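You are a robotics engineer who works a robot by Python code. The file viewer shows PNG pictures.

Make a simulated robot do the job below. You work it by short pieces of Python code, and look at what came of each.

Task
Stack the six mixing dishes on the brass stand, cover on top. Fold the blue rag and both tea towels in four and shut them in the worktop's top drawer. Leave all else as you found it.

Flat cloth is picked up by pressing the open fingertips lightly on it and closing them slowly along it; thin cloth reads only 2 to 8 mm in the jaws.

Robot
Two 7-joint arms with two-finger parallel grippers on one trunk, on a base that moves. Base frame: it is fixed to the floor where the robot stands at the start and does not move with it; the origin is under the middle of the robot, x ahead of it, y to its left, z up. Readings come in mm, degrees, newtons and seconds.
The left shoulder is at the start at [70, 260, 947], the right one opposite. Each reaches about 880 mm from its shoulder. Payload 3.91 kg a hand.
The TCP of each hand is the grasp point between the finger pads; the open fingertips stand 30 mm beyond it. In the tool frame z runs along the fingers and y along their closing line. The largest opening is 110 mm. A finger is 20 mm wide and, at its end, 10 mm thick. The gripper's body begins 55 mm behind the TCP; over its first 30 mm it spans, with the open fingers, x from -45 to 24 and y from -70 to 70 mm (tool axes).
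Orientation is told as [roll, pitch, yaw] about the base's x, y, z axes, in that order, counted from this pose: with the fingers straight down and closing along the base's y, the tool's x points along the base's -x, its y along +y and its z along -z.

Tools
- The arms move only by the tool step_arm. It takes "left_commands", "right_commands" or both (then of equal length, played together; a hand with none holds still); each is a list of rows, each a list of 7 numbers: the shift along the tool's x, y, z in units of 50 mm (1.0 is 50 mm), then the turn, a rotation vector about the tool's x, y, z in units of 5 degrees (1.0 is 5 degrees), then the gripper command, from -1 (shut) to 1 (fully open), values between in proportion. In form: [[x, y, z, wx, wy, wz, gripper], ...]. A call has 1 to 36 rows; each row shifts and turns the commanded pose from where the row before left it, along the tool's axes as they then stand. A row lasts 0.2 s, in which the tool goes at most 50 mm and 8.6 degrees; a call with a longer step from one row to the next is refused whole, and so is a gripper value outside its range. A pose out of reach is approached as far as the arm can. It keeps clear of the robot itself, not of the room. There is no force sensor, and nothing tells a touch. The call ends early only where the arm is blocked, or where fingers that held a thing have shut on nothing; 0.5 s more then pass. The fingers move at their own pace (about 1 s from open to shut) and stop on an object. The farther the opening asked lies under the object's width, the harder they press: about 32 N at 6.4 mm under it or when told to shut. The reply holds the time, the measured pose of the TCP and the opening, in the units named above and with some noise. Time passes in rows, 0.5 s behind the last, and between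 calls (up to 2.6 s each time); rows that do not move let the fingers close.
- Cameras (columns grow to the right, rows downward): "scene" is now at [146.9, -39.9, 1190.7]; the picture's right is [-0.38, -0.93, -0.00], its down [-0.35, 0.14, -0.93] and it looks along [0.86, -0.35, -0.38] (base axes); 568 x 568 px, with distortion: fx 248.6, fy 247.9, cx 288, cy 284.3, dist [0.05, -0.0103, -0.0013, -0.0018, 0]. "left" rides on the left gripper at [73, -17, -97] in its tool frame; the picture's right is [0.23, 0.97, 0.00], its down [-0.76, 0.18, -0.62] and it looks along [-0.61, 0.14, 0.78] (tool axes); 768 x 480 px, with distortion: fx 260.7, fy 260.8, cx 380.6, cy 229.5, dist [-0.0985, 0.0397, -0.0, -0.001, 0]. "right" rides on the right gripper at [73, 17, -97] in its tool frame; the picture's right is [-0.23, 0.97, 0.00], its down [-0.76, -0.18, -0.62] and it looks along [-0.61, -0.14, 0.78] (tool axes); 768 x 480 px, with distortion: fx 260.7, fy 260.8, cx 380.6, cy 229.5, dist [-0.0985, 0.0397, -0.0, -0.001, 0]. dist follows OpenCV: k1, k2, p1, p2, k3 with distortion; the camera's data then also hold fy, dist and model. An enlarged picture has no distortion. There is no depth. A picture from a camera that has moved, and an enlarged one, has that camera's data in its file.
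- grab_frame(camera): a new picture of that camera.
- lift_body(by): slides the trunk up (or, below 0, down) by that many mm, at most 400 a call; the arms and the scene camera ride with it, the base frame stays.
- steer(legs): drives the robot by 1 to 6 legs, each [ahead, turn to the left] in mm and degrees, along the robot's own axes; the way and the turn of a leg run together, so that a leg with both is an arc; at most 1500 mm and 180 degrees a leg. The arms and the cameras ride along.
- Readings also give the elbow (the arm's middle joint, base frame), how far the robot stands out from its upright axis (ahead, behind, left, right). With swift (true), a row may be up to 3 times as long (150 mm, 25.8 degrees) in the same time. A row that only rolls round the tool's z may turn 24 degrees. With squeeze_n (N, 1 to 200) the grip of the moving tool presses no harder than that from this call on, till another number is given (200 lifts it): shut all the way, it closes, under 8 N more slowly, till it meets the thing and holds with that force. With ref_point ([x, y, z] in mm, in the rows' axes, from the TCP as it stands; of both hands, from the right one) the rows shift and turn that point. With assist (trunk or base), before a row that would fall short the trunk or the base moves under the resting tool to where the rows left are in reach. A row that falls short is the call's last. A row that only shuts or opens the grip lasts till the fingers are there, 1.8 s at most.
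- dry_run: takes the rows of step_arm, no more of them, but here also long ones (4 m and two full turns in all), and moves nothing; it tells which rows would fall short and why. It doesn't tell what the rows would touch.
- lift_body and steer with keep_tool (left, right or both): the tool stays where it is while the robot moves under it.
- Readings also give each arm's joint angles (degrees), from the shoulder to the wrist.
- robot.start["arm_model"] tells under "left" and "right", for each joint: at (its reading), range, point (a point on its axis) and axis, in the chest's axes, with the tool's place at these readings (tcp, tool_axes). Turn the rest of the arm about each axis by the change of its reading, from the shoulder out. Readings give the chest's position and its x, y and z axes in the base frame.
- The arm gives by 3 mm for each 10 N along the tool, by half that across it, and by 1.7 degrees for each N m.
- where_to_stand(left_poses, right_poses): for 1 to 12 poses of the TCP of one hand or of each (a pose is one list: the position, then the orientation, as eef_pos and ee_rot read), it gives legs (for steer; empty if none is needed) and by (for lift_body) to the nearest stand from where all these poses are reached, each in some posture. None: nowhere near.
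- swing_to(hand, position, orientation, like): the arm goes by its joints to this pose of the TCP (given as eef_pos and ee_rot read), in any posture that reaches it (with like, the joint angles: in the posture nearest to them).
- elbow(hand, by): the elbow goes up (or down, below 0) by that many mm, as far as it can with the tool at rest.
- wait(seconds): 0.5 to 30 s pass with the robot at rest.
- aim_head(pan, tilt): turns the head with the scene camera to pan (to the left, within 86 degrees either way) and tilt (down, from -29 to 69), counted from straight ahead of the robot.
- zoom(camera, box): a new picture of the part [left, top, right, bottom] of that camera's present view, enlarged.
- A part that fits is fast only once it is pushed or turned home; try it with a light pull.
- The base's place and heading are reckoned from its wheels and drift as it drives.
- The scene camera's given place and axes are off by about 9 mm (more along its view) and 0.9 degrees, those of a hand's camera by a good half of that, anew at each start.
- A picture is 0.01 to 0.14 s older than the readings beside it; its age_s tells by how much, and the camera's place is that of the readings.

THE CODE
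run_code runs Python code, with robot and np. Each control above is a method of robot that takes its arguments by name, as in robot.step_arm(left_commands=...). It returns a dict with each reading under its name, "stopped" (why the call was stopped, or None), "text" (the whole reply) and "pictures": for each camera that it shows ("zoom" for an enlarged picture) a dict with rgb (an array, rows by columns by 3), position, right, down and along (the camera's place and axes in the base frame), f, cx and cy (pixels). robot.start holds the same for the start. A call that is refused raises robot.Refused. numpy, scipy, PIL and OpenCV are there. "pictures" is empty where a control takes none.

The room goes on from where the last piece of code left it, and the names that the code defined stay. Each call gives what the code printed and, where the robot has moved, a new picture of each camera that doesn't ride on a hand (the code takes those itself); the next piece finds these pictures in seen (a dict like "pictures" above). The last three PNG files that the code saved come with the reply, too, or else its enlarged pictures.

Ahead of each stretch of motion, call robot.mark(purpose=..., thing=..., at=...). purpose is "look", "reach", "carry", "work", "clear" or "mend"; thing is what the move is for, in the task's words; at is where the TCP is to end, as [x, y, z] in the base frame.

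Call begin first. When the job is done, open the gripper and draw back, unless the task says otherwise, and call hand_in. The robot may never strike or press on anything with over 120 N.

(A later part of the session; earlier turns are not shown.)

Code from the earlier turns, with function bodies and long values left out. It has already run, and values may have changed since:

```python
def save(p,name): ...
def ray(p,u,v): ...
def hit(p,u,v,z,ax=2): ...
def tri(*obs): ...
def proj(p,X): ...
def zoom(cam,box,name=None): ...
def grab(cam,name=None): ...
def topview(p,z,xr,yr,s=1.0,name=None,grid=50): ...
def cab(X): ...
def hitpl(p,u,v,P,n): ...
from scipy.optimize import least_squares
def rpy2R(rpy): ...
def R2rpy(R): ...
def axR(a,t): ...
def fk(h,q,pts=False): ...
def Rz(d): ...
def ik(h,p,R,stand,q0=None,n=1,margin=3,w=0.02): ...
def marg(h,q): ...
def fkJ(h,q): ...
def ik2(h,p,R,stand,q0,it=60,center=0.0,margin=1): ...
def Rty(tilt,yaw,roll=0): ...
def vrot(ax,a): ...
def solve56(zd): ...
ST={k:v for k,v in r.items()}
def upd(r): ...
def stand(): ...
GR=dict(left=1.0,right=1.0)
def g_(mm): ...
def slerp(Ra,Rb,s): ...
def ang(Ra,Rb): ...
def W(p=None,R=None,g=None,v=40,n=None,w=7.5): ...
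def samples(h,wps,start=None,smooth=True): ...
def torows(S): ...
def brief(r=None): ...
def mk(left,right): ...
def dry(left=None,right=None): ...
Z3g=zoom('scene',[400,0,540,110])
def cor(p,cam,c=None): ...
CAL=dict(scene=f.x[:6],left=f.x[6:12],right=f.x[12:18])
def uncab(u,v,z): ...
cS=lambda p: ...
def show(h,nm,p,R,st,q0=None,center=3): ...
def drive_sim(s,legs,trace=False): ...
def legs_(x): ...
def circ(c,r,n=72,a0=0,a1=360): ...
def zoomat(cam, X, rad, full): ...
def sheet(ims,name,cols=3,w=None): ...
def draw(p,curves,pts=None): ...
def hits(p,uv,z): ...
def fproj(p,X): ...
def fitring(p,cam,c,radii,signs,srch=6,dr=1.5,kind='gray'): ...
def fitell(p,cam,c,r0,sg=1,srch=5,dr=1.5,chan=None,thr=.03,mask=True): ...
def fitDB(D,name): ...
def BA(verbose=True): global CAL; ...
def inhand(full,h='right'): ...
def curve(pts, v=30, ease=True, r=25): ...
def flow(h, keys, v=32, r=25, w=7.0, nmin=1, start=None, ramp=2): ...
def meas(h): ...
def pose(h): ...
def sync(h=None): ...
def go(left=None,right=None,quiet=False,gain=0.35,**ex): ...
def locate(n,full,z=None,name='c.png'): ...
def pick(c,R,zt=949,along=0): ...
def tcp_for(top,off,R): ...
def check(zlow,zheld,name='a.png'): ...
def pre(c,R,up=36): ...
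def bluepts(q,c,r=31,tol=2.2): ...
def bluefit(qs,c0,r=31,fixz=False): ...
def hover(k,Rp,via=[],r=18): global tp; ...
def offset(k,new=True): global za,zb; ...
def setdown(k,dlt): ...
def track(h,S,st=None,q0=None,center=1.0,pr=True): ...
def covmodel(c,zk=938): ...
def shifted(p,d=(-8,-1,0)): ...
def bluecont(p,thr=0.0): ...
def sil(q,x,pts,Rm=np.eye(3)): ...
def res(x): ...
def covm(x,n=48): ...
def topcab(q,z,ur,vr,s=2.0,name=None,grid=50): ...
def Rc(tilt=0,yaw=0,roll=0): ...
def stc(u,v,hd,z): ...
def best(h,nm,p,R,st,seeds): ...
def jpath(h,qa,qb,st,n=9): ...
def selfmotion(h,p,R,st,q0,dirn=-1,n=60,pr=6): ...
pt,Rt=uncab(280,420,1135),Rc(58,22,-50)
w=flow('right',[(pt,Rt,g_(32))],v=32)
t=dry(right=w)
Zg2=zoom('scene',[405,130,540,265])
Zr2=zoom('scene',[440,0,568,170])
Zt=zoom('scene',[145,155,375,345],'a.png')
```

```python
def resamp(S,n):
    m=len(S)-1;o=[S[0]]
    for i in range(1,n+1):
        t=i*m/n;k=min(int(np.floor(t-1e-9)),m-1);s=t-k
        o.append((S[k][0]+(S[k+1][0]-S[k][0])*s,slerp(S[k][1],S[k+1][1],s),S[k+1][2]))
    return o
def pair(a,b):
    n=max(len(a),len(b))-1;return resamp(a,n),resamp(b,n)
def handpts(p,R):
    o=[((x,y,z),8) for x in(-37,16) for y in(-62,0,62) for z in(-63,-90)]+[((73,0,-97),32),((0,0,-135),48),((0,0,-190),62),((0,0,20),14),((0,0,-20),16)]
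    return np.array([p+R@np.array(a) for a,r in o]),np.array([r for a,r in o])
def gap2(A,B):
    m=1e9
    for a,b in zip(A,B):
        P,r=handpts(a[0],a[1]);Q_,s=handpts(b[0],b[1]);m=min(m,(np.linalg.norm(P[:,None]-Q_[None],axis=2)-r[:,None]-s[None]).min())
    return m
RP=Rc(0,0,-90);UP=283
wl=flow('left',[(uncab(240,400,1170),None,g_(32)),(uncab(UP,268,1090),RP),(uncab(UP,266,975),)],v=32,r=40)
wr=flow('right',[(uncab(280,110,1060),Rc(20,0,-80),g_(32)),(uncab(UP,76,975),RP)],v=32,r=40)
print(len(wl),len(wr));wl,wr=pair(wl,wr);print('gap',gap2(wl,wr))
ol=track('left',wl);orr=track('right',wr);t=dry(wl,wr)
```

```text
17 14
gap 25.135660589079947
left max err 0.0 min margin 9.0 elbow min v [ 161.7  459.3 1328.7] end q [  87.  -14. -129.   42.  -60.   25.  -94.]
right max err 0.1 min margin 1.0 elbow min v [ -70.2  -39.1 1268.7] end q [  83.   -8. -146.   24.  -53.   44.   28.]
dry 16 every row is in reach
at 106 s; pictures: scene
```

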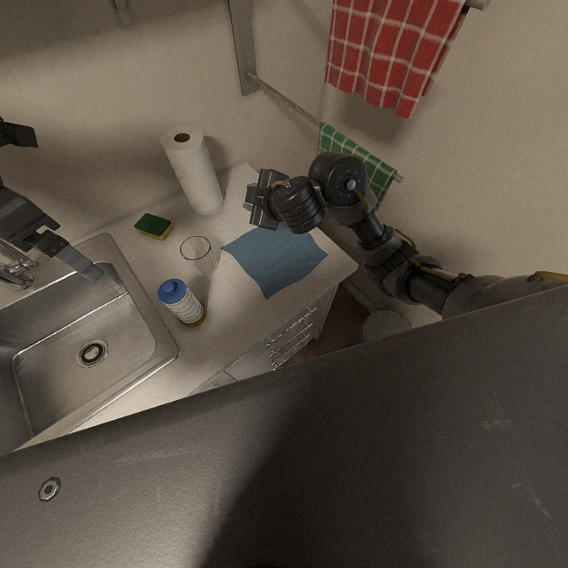

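```python
st=stand();qa=np.array(ST['right_joint angles'])
qb=show('right','hover',uncab(UP,76,975),RP,st,[52,-5,-4,37,-12,-89,-93],center=0)
jpath('right',qa,qb,st)
def jflow(h,qs,n,g=None,st=None):
    x,y,hd,zc=st or stand();Rr=Rz(hd);qs=np.array(qs,float);d=np.r_[0,np.cumsum(np.abs(np.diff(qs,axis=0)).max(1))]
    wt=np.minimum(1,np.minimum(np.arange(1,n+1),np.arange(n,0,-1))/2.);ss=np.r_[0,np.cumsum(wt)/wt.sum()]*d[-1];S=[]
    for s in ss:
        q=np.array([np.interp(s,d,qs[:,k]) for k in range(7)]);a,b,J,P=fkJ(h,q);S.append((Rr@a+[x,y,zc],Rr@b,GR[h] if g is None else g))
    p0,R0=pose(h);dp=p0-S[0][0];dR=R0@S[0][1].T
    return [(p+dp*(1-i/n),slerp(dR@R,R,i/n),g) for i,(p,R,g) in enumerate(S)]
wr=jflow('right',[qa,qb],16)
print(gap2(wl,wr));orr=track('right',wr);print(orr[:,5:].round());t=dry(wl,wr)
```

```text
r hover      e  0.1 [ 52  -6  -3  44 -13 -96 -92] m17 elb cab[ -20  142 1162]
  tip [ 234  202 1120] cam [ 100  149 1148] wrist [  47  205 1237] elbow [-115   68 1095]
  tip [ 270  170 1122] cam [ 137  124 1161] wrist [  90  191 1246] elbow [-101   76 1101]
  tip [ 299  136 1114] cam [ 169   97 1170] wrist [ 130  173 1251] elbow [ -88   85 1108]
  tip [ 319  104 1099] cam [ 197   69 1172] wrist [ 168  153 1251] elbow [ -75   94 1116]
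  tip [ 329   78 1075] cam [ 221   44 1168] wrist [ 201  131 1246] elbow [ -63  103 1124]
  tip [ 329   60 1045] cam [ 242   23 1156] wrist [ 229  111 1234] elbow [ -51  112 1133]
  tip [ 322   53 1011] cam [ 259    7 1136] wrist [ 253   93 1216] elbow [ -40  122 1142]
  tip [306  58 977] cam [ 273    0 1107] wrist [ 271   81 1193] elbow [ -29  132 1152]
  tip [283  76 945] cam [ 283    3 1072] wrist [ 283   76 1165] elbow [ -20  142 1162]
24.192483954629594
right max err 0.2 min margin 1.0 elbow min v [ -62.1   -4.5 1218.7] end q [  83.   -8. -146.   24.  -52.   44.   28.]
[[  43.   16.  -36.  118.  -78.  -71.   57.]
 [  47.   19.  -43.  116.  -74.  -70.   58.]
 [  52.   20.  -47.  111.  -71.  -68.   56.]
 [  56.   20.  -50.  106.  -71.  -67.   55.]
 [  59.   21.  -53.  100.  -70.  -65.   53.]
 [  63.   20.  -56.   95.  -70.  -62.   51.]
 [  66.   20.  -58.   89.  -70.  -59.   49.]
 [  69.   19.  -61.   82.  -71.  -56.   46.]
 [  71.   18.  -65.   76.  -71.  -51.   42.]
 [  73.   17.  -68.   69.  -71.  -46.   38.]
 [  75.   15.  -71.   62.  -71.  -41.   33.]
 [  77.   12.  -74.   54.  -72.  -35.   27.]
 [  78.    9.  -77.   44.  -72.  -29.   21.]
 [  79.    5.  -81.   33.  -73.  -21.   12.]
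 [  81.   -6. -102.   12.  -71.    4.    5.]
 [  83.   -7. -138.   23.  -58.   36.   25.]
 [  83.   -8. -146.   24.  -52.   44.   28.]]
dry 16 every row is in reach
at 106 s; pictures: scene
```

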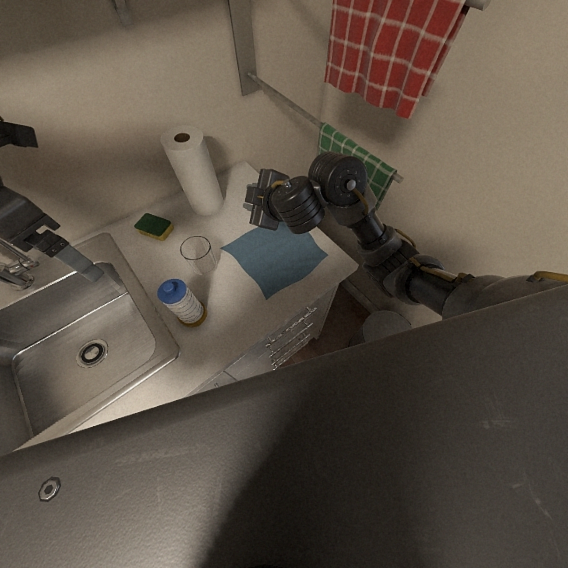

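```python
ph=uncab(UP,76,975)
robot.mark(purpose='reach',thing='blue rag, far right corner',at=[float(x) for x in uncab(UP,76,940)])
r=upd(robot.swing_to(hand='right',position=[float(x) for x in ph],orientation=[float(x) for x in R2rpy(RP)],like=[float(x) for x in qb]));sync('right');brief()
robot.mark(purpose='reach',thing='blue rag, far left corner',at=[float(x) for x in uncab(UP,266,940)])
wl=flow('left',[(uncab(240,400,1170),None,g_(32)),(uncab(UP,268,1090),RP),(uncab(UP,266,975),)],v=36,r=40)
t=dry(wl)
if 'every row' in t: go(left=wl)
L3=grab('left','a.png');R9=grab('right','b.png')
```

```text
t109.6 stop=None chest[427.6, -290.6, 1370.0] base[427.5, -288.5, -16.4]
  left [898.7, -180.8, 1252.4] [0.2, 0.1, 118.5] gap 110.0 q[136.9, 32.8, -125.1, 128.4, -60.8, 25.9, -44.7] elb[851.0, 46.0, 1600.0]
  right [1042.6, -640.9, 974.4] [-0.1, 0.1, 96.0] gap 32.1 q[52.0, -6.3, -2.8, 43.6, -15.9, -96.1, -90.1] elb[735.0, -609.0, 1163.0]
dry 15 every row is in reach
left err [-0.5  0.4 -0.3] ang 0.36 | [1022.1, -452.5, 974.7] [0.0, 0.3, 96.2] gap 32.1 q [86.1, -13.3, -126.9, 41.9, -61.0, 23.1, -94.7] elb [ 162.  462. 1326.]
at 113 s; pictures: scene, a.png, b.png
```

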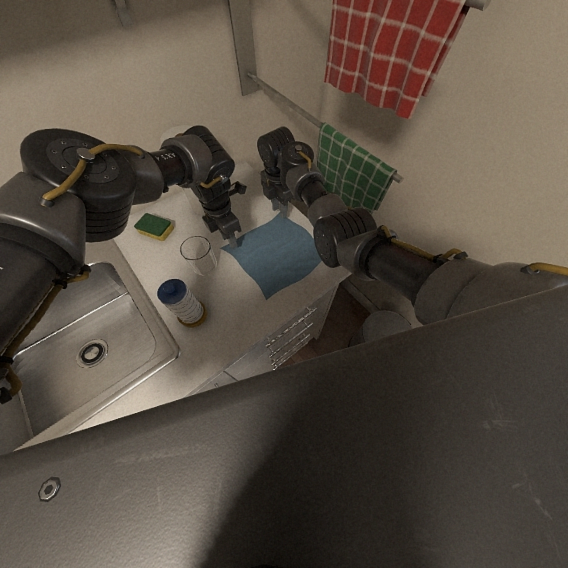

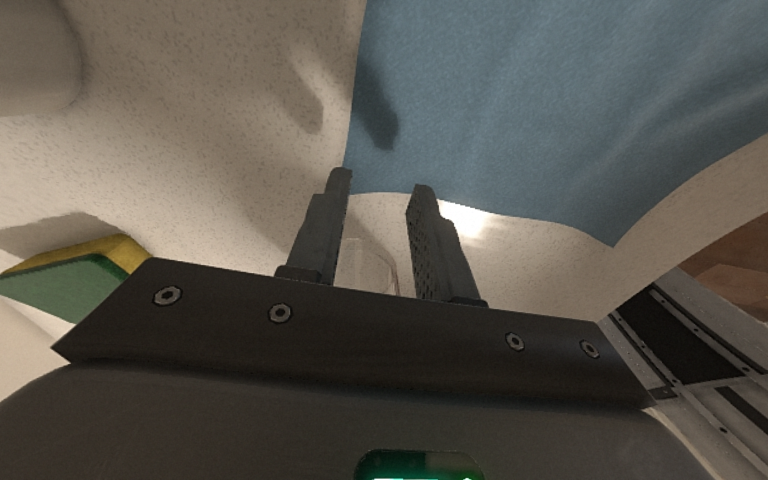

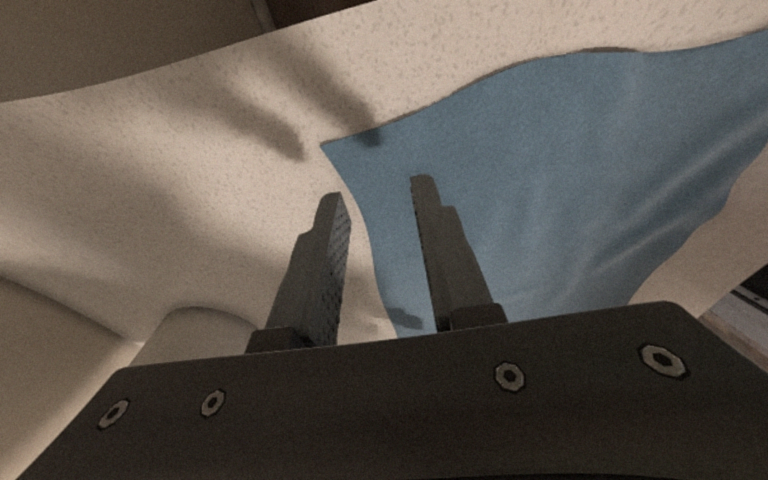

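```python
Zla=zoom('left',[315,155,443,235],'a.png')
p,R=meas('left');print(proj(cor(Zla,'left'),[p+R@[x,y,30] for y in(-16,16) for x in(10,-10)]))
Zlb=zoom('left',[255,115,530,260])
ims=[topcab(cor(L3,'left'),911,(230,340),(210,320),4,grid=10),topcab(cor(R9,'right'),911,(230,340),(20,130),4,grid=10)]
sheet(ims,'b.png',2)
```

```text
[[257.   68.3]
 [219.8 258.2]
 [603.6 143.8]
 [540.  321.8]]
at 113 s; pictures: a.png, b.png
```

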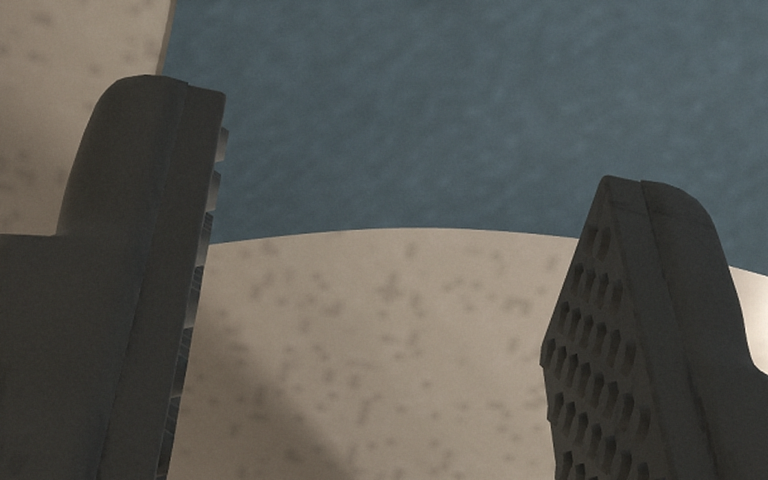

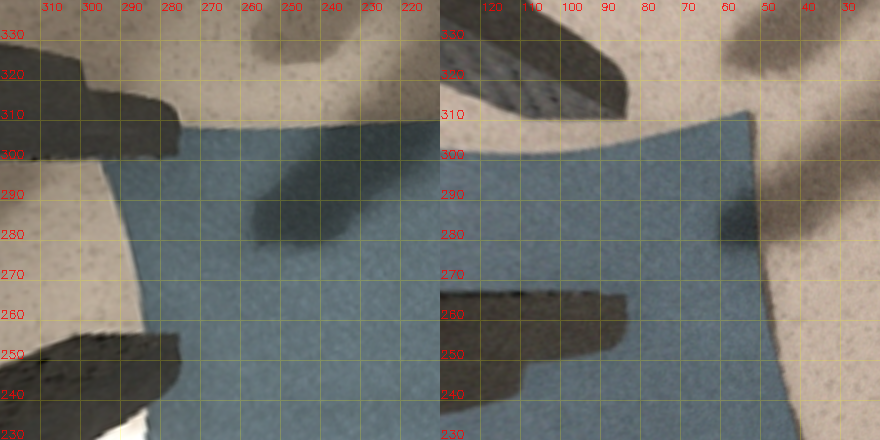

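```python
p,R=meas('left');FL_=[(p+R@[10,-16,30],(226,94)),(p+R@[10,16,30],(606,174)),(p+R@[-10,16,30],(540,363))]
c0=CAL['left'].copy()
f=least_squares(lambda c:np.r_[np.concatenate([(fproj(cor(Zla,'left',c),X)-uv)/5 for X,uv in FL_]),(c-c0)/[5,5,12,.15,.15,.15]],c0);print(f.x,f.fun);CAL['left']=f.x
robot.mark(purpose='work',thing='blue rag, pinch the far corners',at=[float(x) for x in uncab(UP,76,940)])
wl=[W(uncab(UP+1,266,948),RP,v=14),W(uncab(UP+1,266,939.3),v=3)];wr=[W(uncab(UP-1,76,948),RP,v=14),W(uncab(UP-1,76,939.3),v=3)]
go(wl,wr,gain=0)
def handviews(name='a.png',box=(250,90,510,290)):
    ims=[np.asarray(zoom(h,list(box))['rgb']) for h in('left','right')];sheet(ims,name,2)
handviews()
```

```text
[-1.9 -3.1 13.4 -0.   0.3 -0.1] [ 0.4 -0.2  0.1  0.  -0.5  0.2  0.3 -1.   1.   0.  -0.   0.1]
left err [-0.3  0.2  2.4] ang 0.22 | [1023.3, -452.6, 941.7] [-0.1, 0.2, 96.0] gap 32.1 q [81.3, -16.5, -132.2, 33.5, -58.1, 26.6, -96.6] elb [ 145.  449. 1296.]
right err [ 0.2 -0.9  2. ] ang 0.14 | [1041.7, -642.8, 941.3] [0.1, -0.1, 96.0] gap 31.9 q [52.9, -5.7, -4.4, 35.8, -14.4, -89.1, -90.9] elb [ -18.  137. 1168.]
at 115 s; pictures: scene, a.png
```

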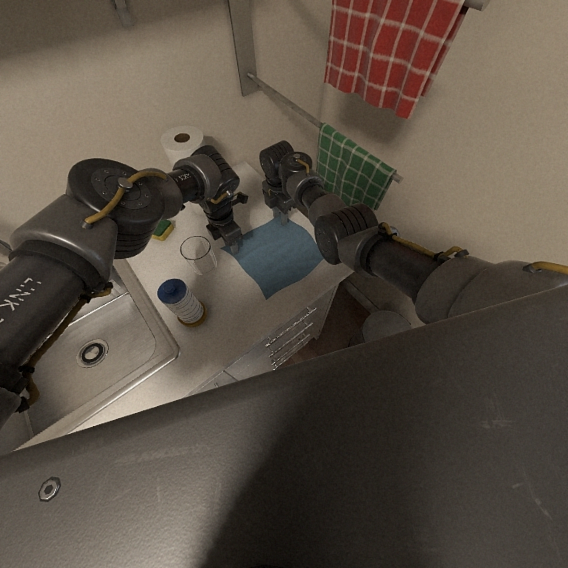

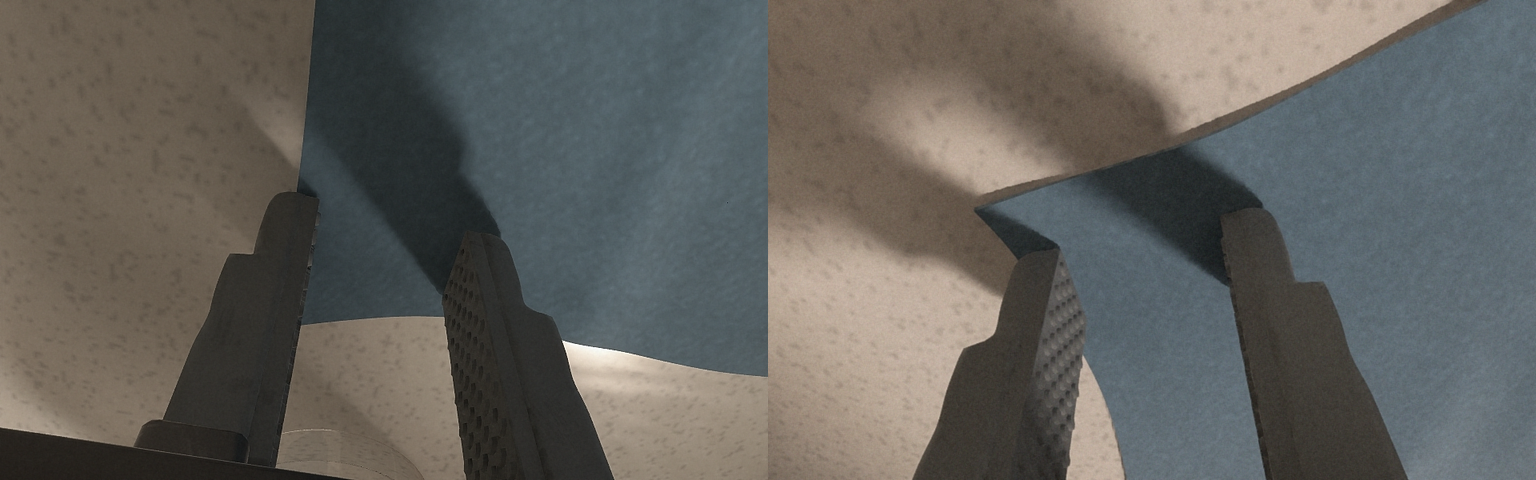

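```python
def shut(steps=(27,22,17,12)): return [W(g=g_(s),n=1) for s in steps]+[W(g=-1,n=1)]
go(shut(),shut(),gain=0,squeeze_n=200)
handviews()
```

```text
left err [-0.3 -0.3  2.4] ang 0.24 | [1023.3, -453.1, 941.7] [-0.2, 0.1, 95.9] gap 6.6 q [81.3, -16.7, -132.4, 33.2, -58.2, 26.6, -96.6] elb [ 145.  448. 1295.]
right err [-0.6 -0.5  2.4] ang 0.2 | [1040.9, -642.4, 941.7] [0.0, 0.2, 96.0] gap 3.3 q [52.4, -5.7, -4.7, 36.9, -14.7, -89.5, -90.5] elb [ -19.  138. 1165.]
at 122 s; pictures: scene, a.png
```

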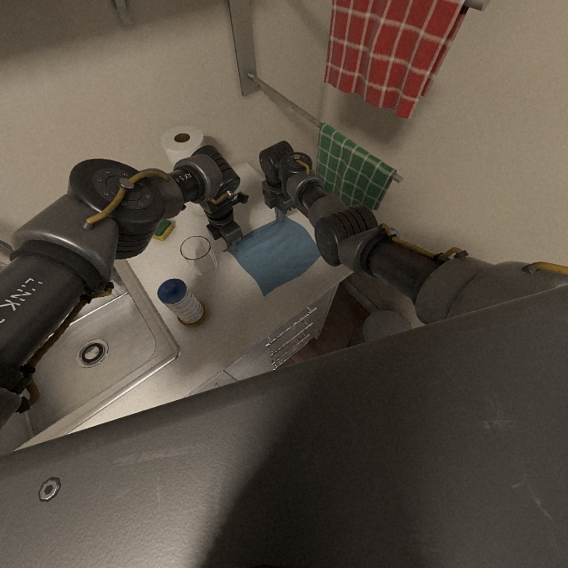

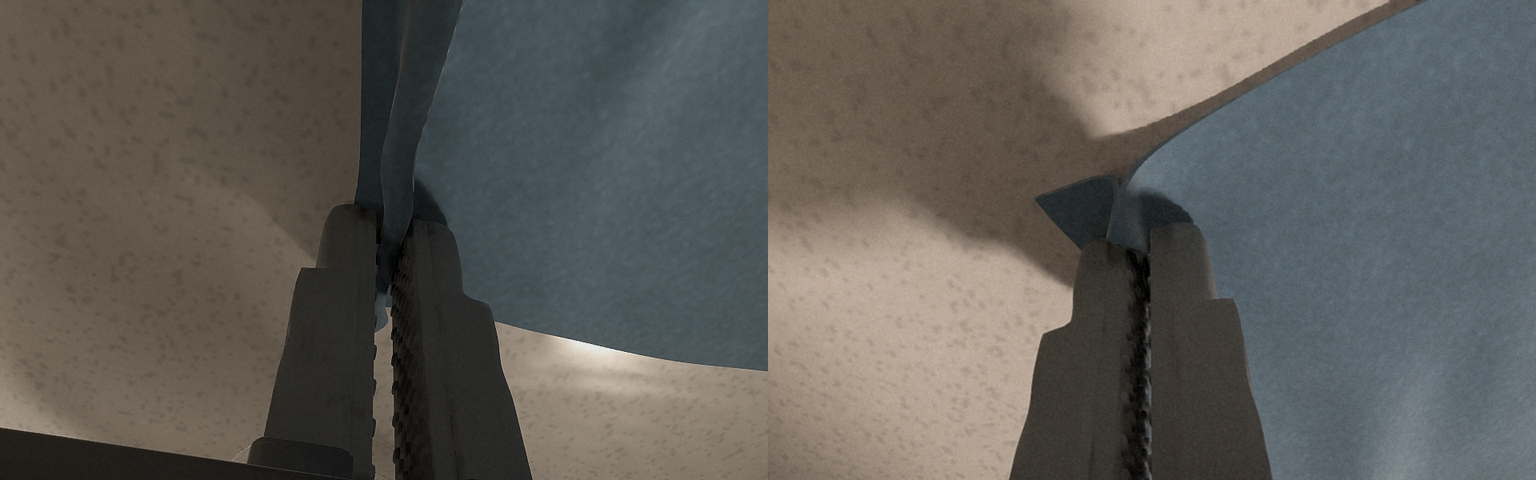

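```python
Zt=zoom('scene',[205,190,345,310]);topcab(cS(Zt),911,(20,340),(20,340),2,'a.png',grid=20)
def tipS(h,keys,**k):
    # keys on the fingertip point: (u,v,z,R)
    p,R=pose(h);start=(p+30*R[:,2],R)
    S=flow(h,[(uncab(*k_[:3]),k_[3],*(k_[4:])) for k_ in keys],start=start,**k)
    return [(p-30*R[:,2],R,g) for p,R,g in S]
def foldkeys(v,tl):
    return [(268,v,940,Rc(tl*.2,0,-90)),(203,v,992,Rc(tl*.6,0,-90)),(140,v,942,Rc(tl,0,-90)),(125,v,921,Rc(tl,0,-90))]
wl=tipS('left',foldkeys(266,10),v=20,r=35);wr=tipS('right',foldkeys(76,22),v=20,r=35);wl,wr=pair(wl,wr)
print(gap2(wl,wr));ol=track('left',wl);orr=track('right',wr,center=.1);print(orr[:,2:].round());dry(wl,wr)
```

```text
40.3305670339753
left max err 0.0 min margin 6.0 elbow min v [ 140.1  446.7 1291.6] end q [  84.  -14. -117.   80.  -68.  -10.  -62.]
right max err 0.0 min margin 6.0 elbow min v [ -18.8  137.8 1167. ] end q [  15.  -14.   18.  105.  -24.  -99. -107.]
[[ -19.  138. 1167.   53.   -6.   -5.   36.  -15.  -89.  -91.]
 [ -26.  139. 1156.   51.   -6.   -4.   41.  -16.  -91.  -90.]
 [ -37.  144. 1139.   48.   -6.   -2.   49.  -18.  -95.  -90.]
 [ -53.  152. 1119.   44.   -6.    0.   60.  -20.  -99.  -90.]
 [ -66.  162. 1102.   40.   -7.    3.   69.  -21. -103.  -90.]
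 [ -78.  172. 1089.   37.   -8.    5.   77.  -22. -106.  -92.]
 [ -89.  184. 1078.   34.   -9.    8.   84.  -23. -108.  -94.]
 [-104.  197. 1065.   31.  -10.   10.   91.  -23. -109.  -96.]
 [-121.  210. 1052.   27.  -11.   12.   96.  -24. -108.  -98.]
 [-139.  222. 1041.   23.  -12.   14.  100.  -24. -106. -101.]
 [-156.  235. 1032.   20.  -13.   16.  103.  -24. -103. -103.]
 [-172.  247. 1025.   17.  -14.   18.  105.  -24. -101. -106.]
 [-181.  250. 1021.   15.  -14.   18.  105.  -24.  -99. -107.]
 [-185.  252. 1020.   15.  -14.   18.  105.  -24.  -99. -107.]]
dry 13 every row is in reach
at 122 s; pictures: scene, a.png
```

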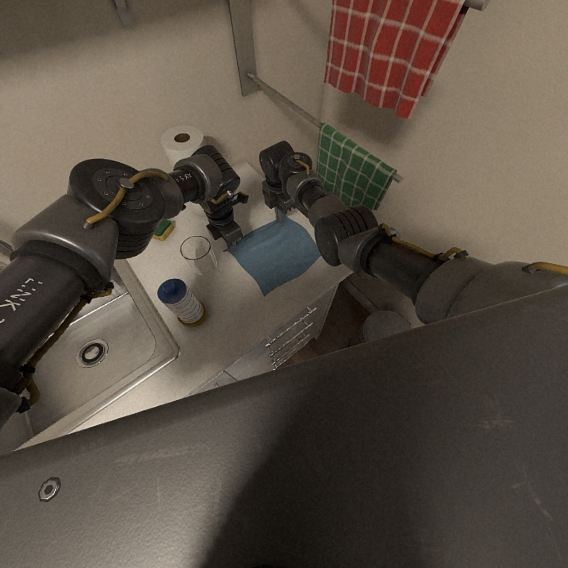

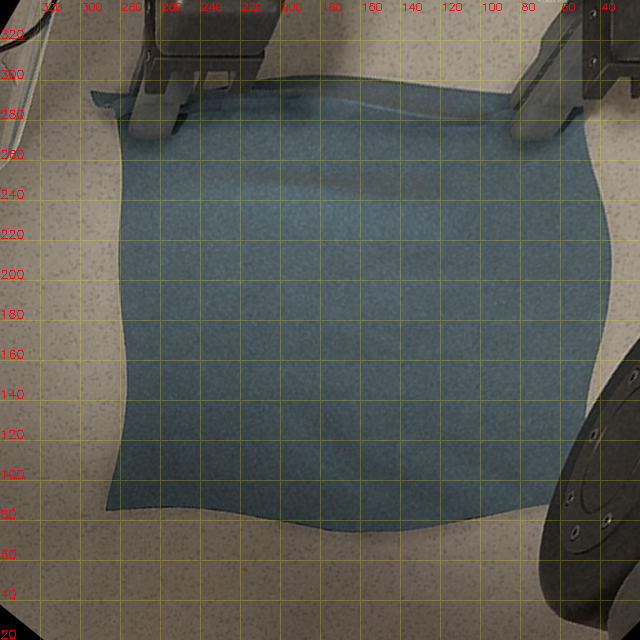

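```python
robot.mark(purpose='work',thing='blue rag, first fold',at=[float(x) for x in wr[-1][0]])
k=7
go(wl[:k+1],wr[:k+1],gain=0)
L4=grab('left','a.png');R10=grab('right','b.png');Zt=zoom('scene',[205,190,345,310],'c.png')
```

```text
left err [-1.3  0.4  0.3] ang 0.33 | [934.5, -461.6, 1010.8] [-5.9, 0.0, 95.9] gap 6.1 q [91.8, -8.7, -115.7, 74.4, -67.0, 2.8, -73.2] elb [ 181.  483. 1368.]
right err [-0.  -1.3  0.7] ang 0.32 | [951.3, -652.7, 1010.5] [-13.5, -0.2, 95.9] gap 2.5 q [30.9, -10.5, 10.5, 90.9, -24.0, -109.8, -95.9] elb [-102.  198. 1065.]
at 125 s; pictures: scene, a.png, b.png, c.png
```

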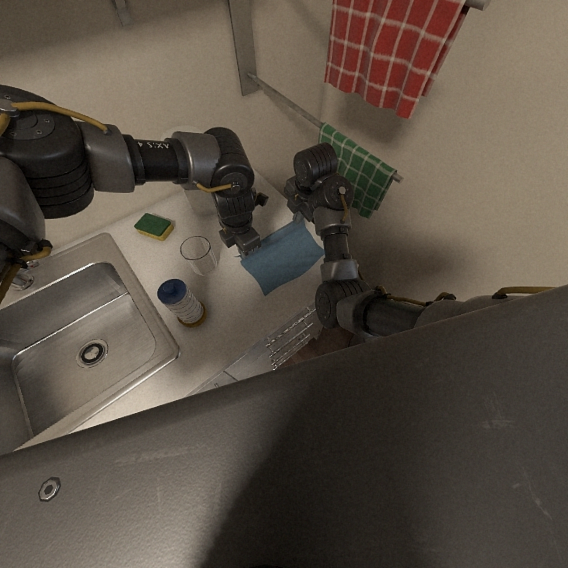

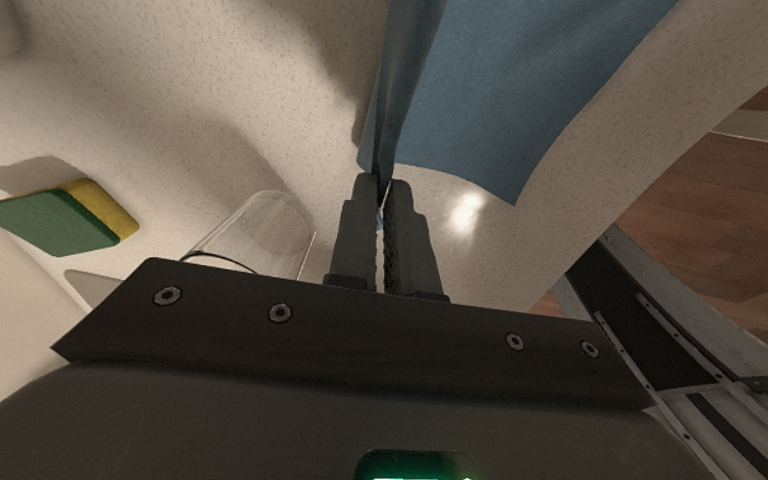

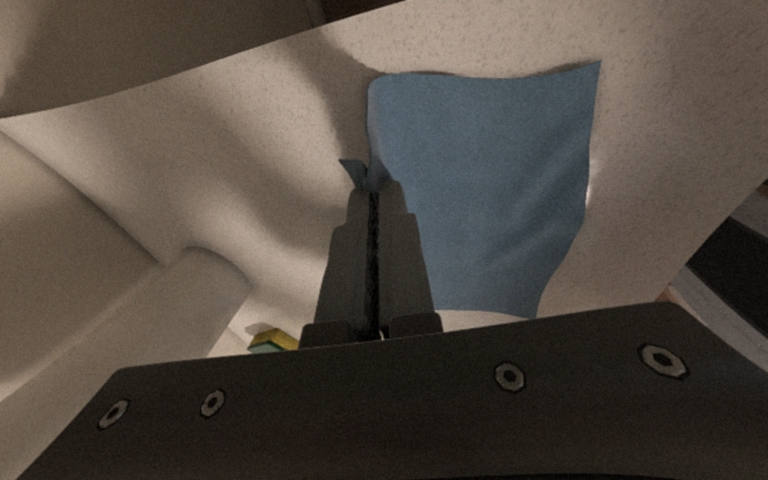

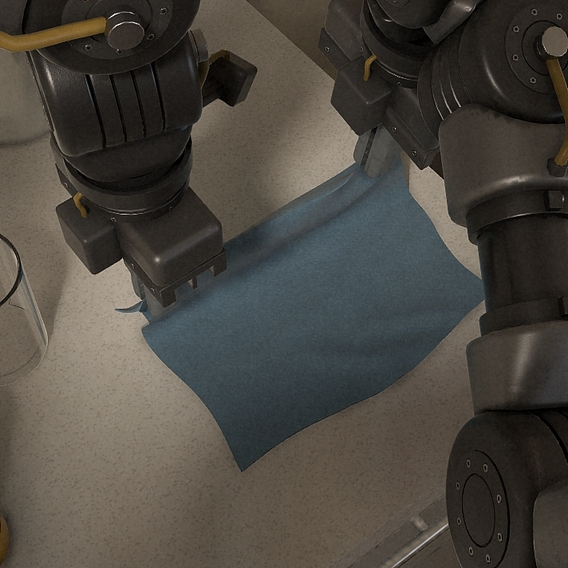

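```python
go(wl[k:],wr[k:],gain=0)
L4=grab('left','a.png');R10=grab('right','b.png');Zt=zoom('scene',[215,200,345,310],'c.png')
```

```text
left err [-1.2  0.5  0.8] ang 0.14 | [859.1, -469.4, 951.3] [-10.1, 0.0, 95.9] gap 5.0 q [84.9, -14.3, -118.3, 80.9, -67.4, -9.5, -60.9] elb [ 156.  455. 1323.]
right err [ 0.  -0.8  0.8] ang 0.14 | [874.2, -660.3, 949.6] [-21.9, 0.1, 96.0] gap 2.5 q [12.8, -9.2, 7.8, 106.0, 0.0, -98.5, -120.1] elb [-201.  231. 1012.]
at 127 s; pictures: scene, a.png, b.png, c.png
```

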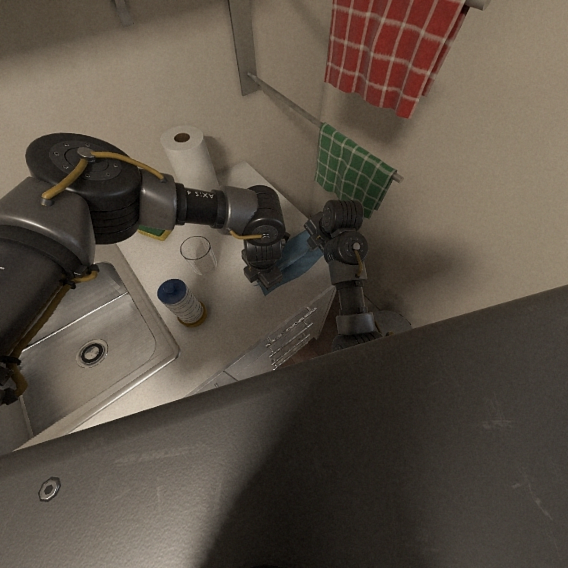

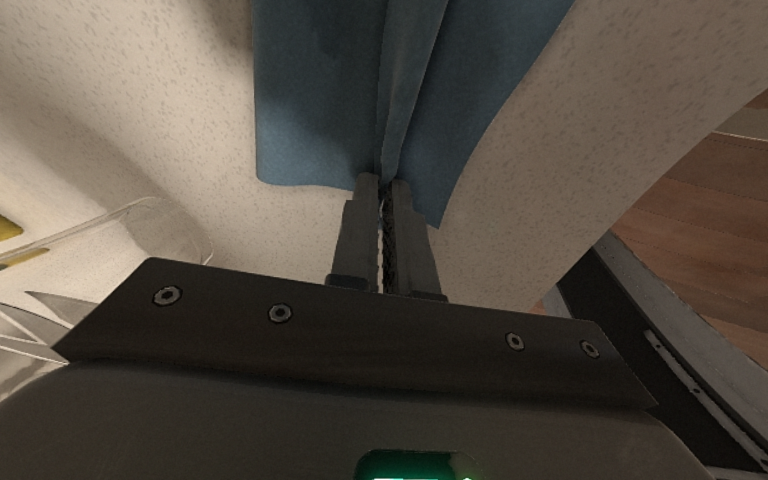

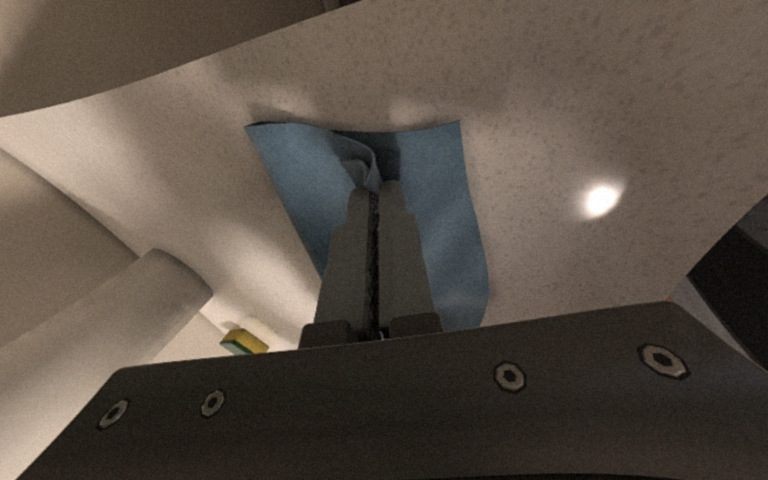

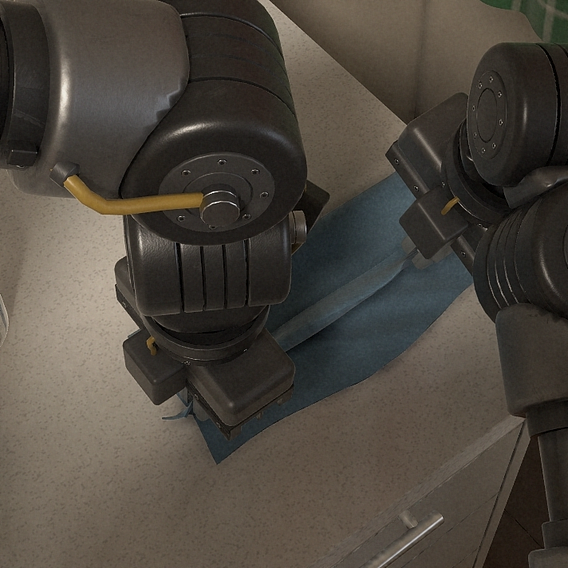

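```python
ims=[topcab(cor(L4,'left'),912,(50,230),(160,320),3,grid=10),topcab(cor(R10,'right'),912,(50,230),(20,180),3,grid=10)]
sheet(ims,'b.png',2)
handviews(box=(300,110,460,260))
```

```text
at 127 s; pictures: b.png, a.png
```

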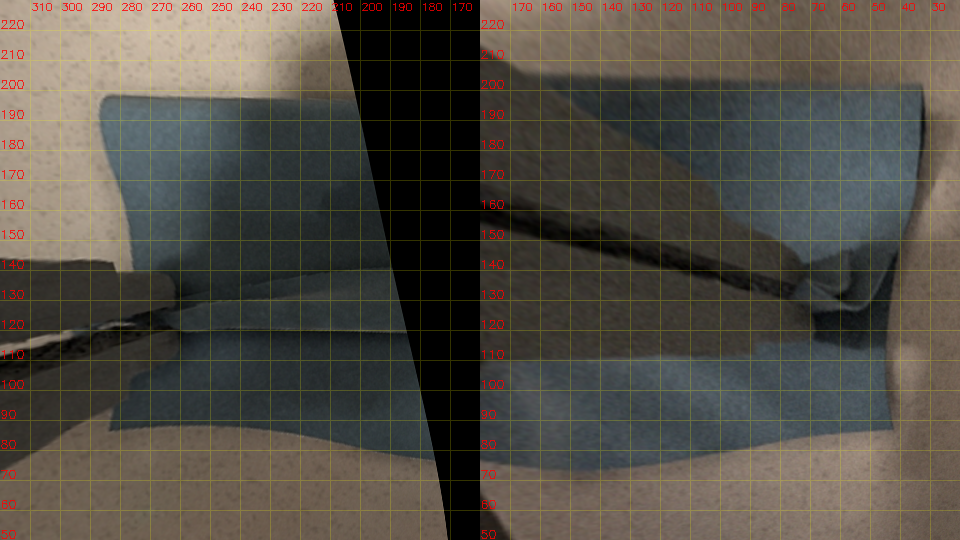

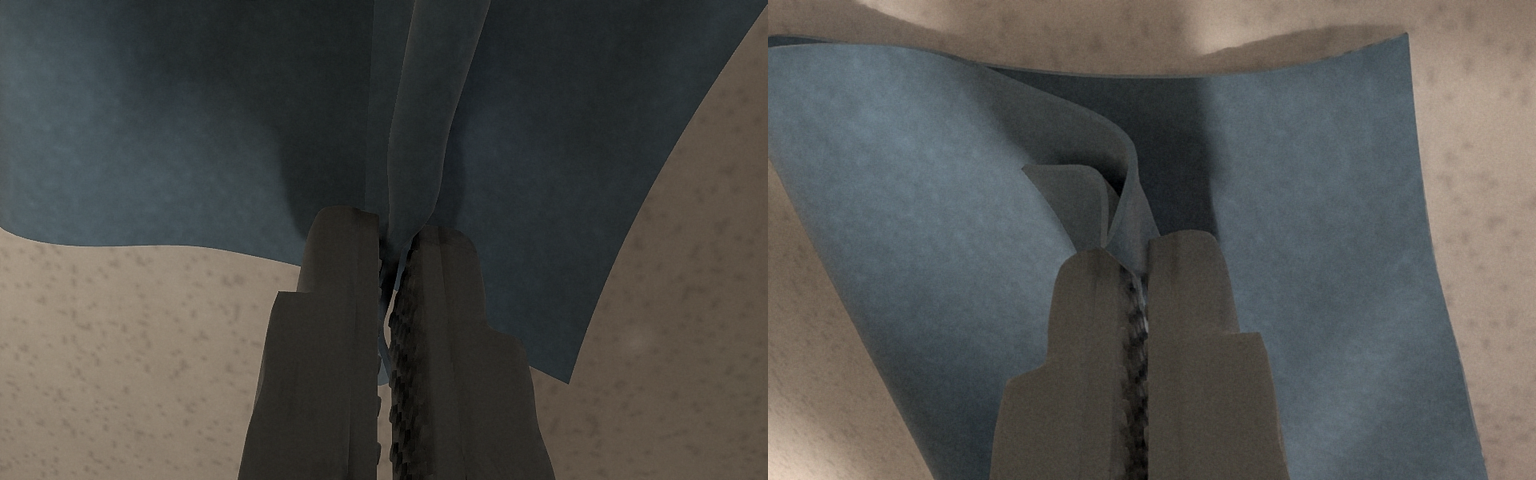

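```python
robot.mark(purpose='clear',thing='blue rag',at=[float(x) for x in uncab(70,76,990)])
go([W(g=g_(20),n=1)],[W(g=g_(20),n=1)],gain=0)
handviews(box=(300,110,460,260))
```

```text
left err [-1.   0.3  0.7] ang 0.1 | [859.3, -469.6, 951.2] [-10.0, 0.0, 95.9] gap 19.9 q [84.9, -14.3, -118.3, 80.8, -67.4, -9.5, -60.9] elb [ 156.  455. 1323.]
right err [ 0.2 -0.9  0.6] ang 0.14 | [874.4, -660.4, 949.4] [-21.9, 0.1, 96.0] gap 19.6 q [12.8, -9.3, 7.9, 106.0, -0.1, -98.5, -120.1] elb [-201.  231. 1012.]
at 128 s; pictures: scene, a.png
```

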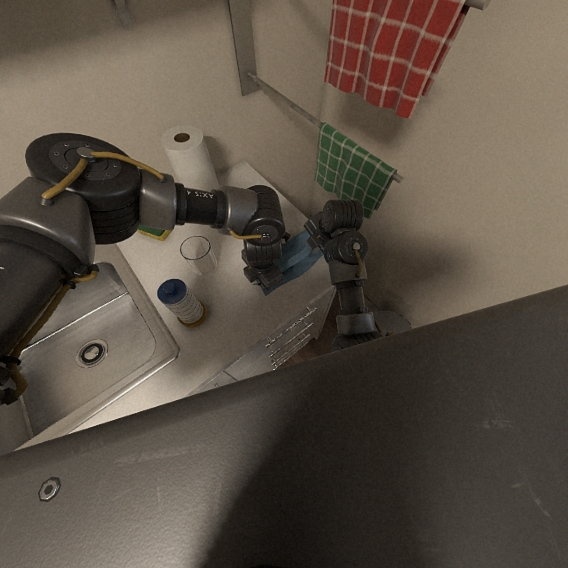

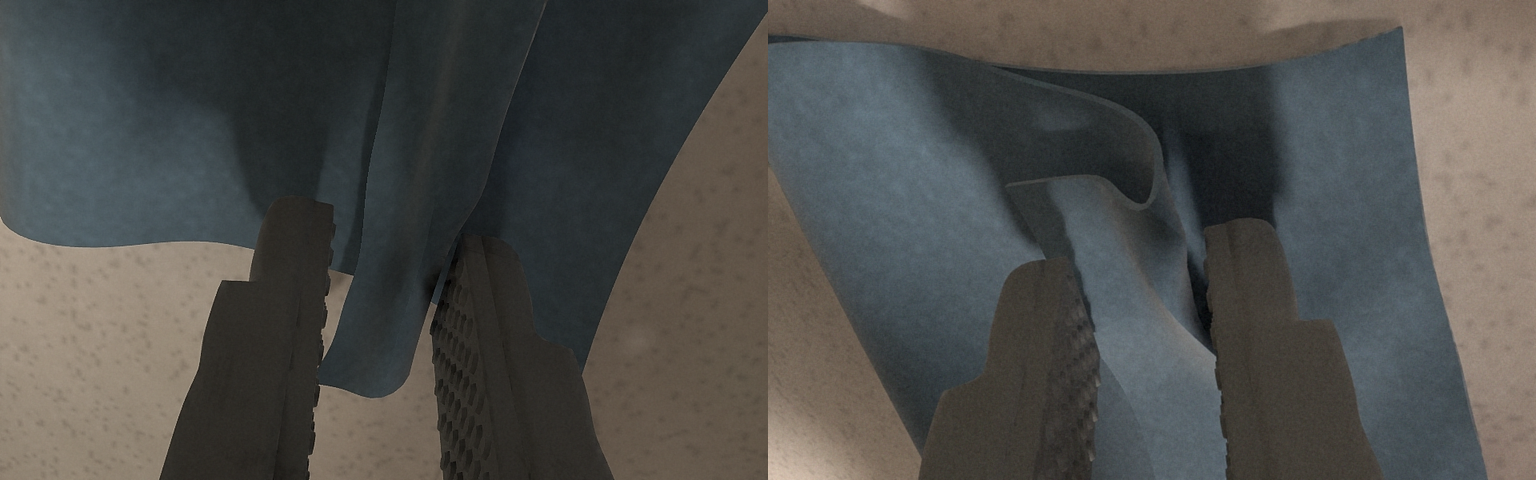

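```python
def sweep(v,t0,t1): return [(121,v,918,Rc(t0,0,-90)),(72,v,918,Rc(t0,0,-90)),(58,v,965,Rc(t1,0,-90))]
wl=tipS('left',sweep(266,6,4),v=14,r=8,ramp=1);wr=tipS('right',sweep(76,13,22),v=14,r=8,ramp=1);wl,wr=pair(wl,wr)
print(gap2(wl,wr));ol=track('left',wl);orr=track('right',wr,center=.1);t=dry(wl,wr)
if 'every row' in t:
    go(wl,wr);L4=grab('left','a.png');R10=grab('right','b.png');Zt=zoom('scene',[215,200,345,310],'c.png')
```

```text
40.69266690582482
left max err 0.0 min margin 7.0 elbow min v [ 152.4  446.7 1354.4] end q [  90.  -16. -113.   91.  -69.   -4.  -51.]
right max err 0.0 min margin 5.0 elbow min v [-190.7  198.7 1016. ] end q [   8.   -9.   10.  122.    4. -110. -126.]
dry 10 every row is in reach
left err [0.1 0.7 0.8] ang 0.25 | [796.9, -475.9, 995.7] [-4.1, -0.1, 95.8] gap 19.9 q [87.8, -14.8, -110.9, 90.6, -72.3, -5.6, -52.0] elb [ 155.  450. 1345.]
right err [ 0.  -1.3  0.3] ang 0.3 | [807.6, -667.8, 993.1] [-21.7, 0.0, 96.0] gap 19.6 q [8.4, -9.3, 10.2, 122.1, 3.4, -110.4, -126.2] elb [-228.  241. 1004.]
at 131 s; pictures: scene, a.png, b.png, c.png
```

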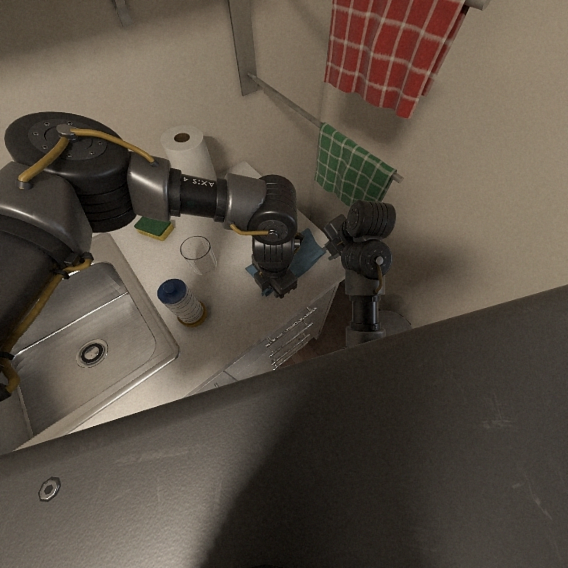

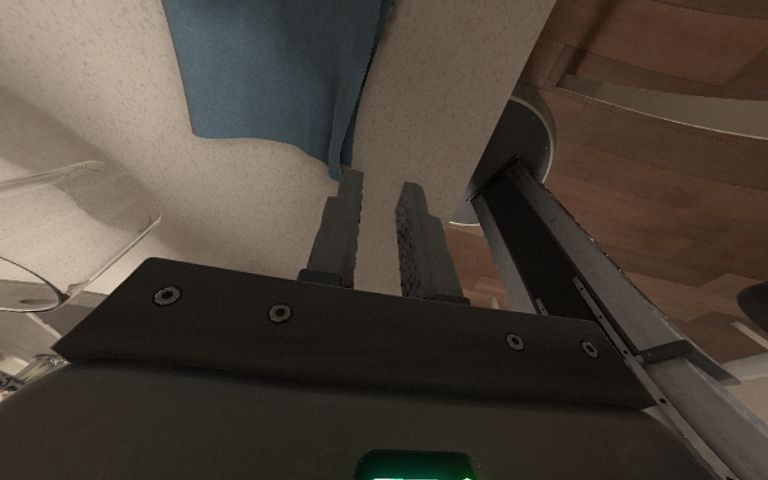

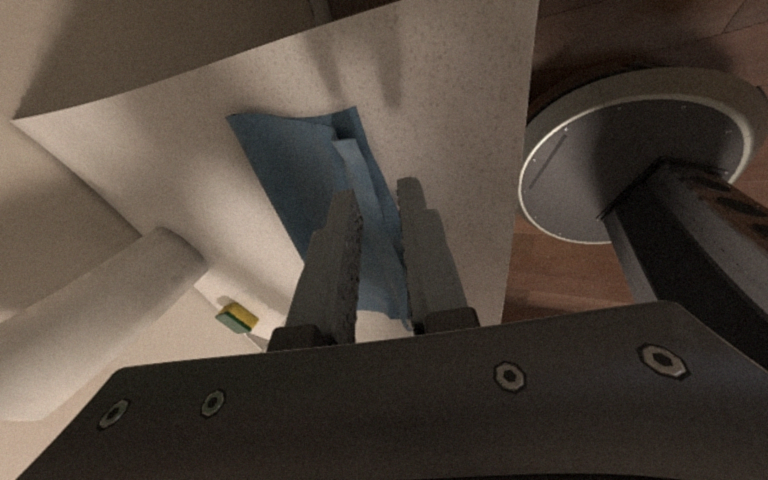

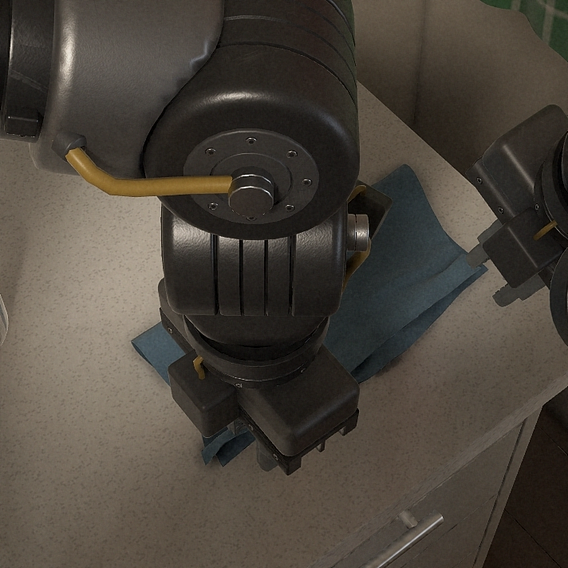

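```python
za=zoom('left',[160,20,420,190],'a.png');zb=zoom('right',[215,85,425,215],'b.png')
ims=[topcab(cor(L4,'left'),912,(50,230),(160,320),3,grid=10),topcab(cor(R10,'right'),912,(50,230),(20,180),3,grid=10)]
sheet(ims,'c.png',2)
```

```text
at 131 s; pictures: a.png, b.png, c.png
```

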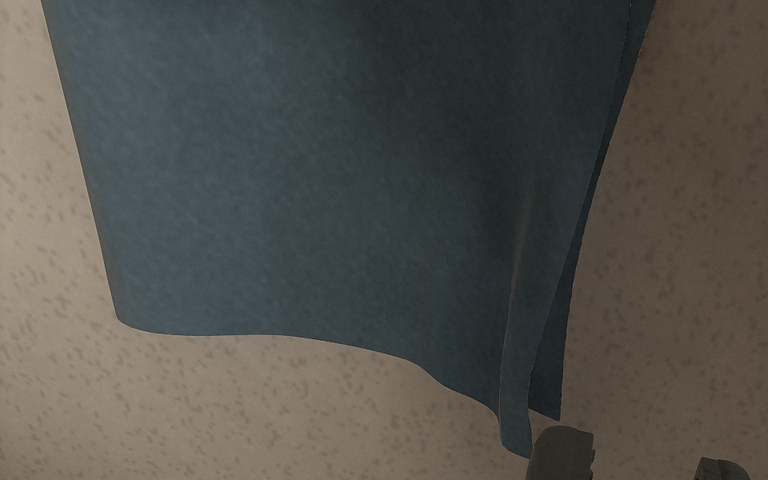

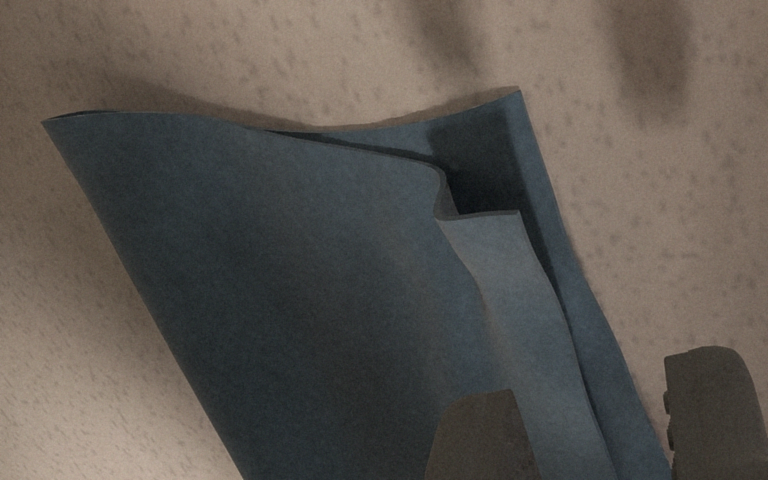

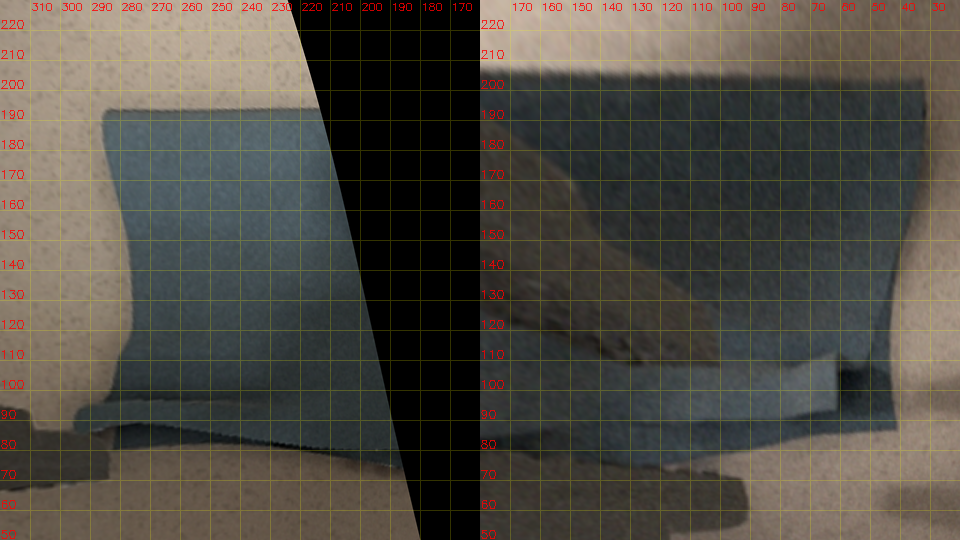

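```python
Zg3=zoom('scene',[310,115,420,225],'a.png');Zr3=zoom('scene',[370,0,500,130],'b.png')
Zg4=Zg2
q1=cS(Zg2);q0=shifted(cS(Z3g));
for nm,a,b in [('front corner',(260,532),(283,351)),('back corner',(312,505),(325,316)),('rod end',(504,409),(474,102))]:
    X=tri((q1,*a),(q0,*b));print(nm,cab(X[0]),X[1])
```

```text
front corner [  46.1  -55.2 1024.2] [0.9, 0.9]
back corner [  46.3  -78.7 1041.8] [1.7, 1.7]
rod end [  14.3  -63.2 1166.2] [1.2, 1.2]
at 131 s; pictures: a.png, b.png
```

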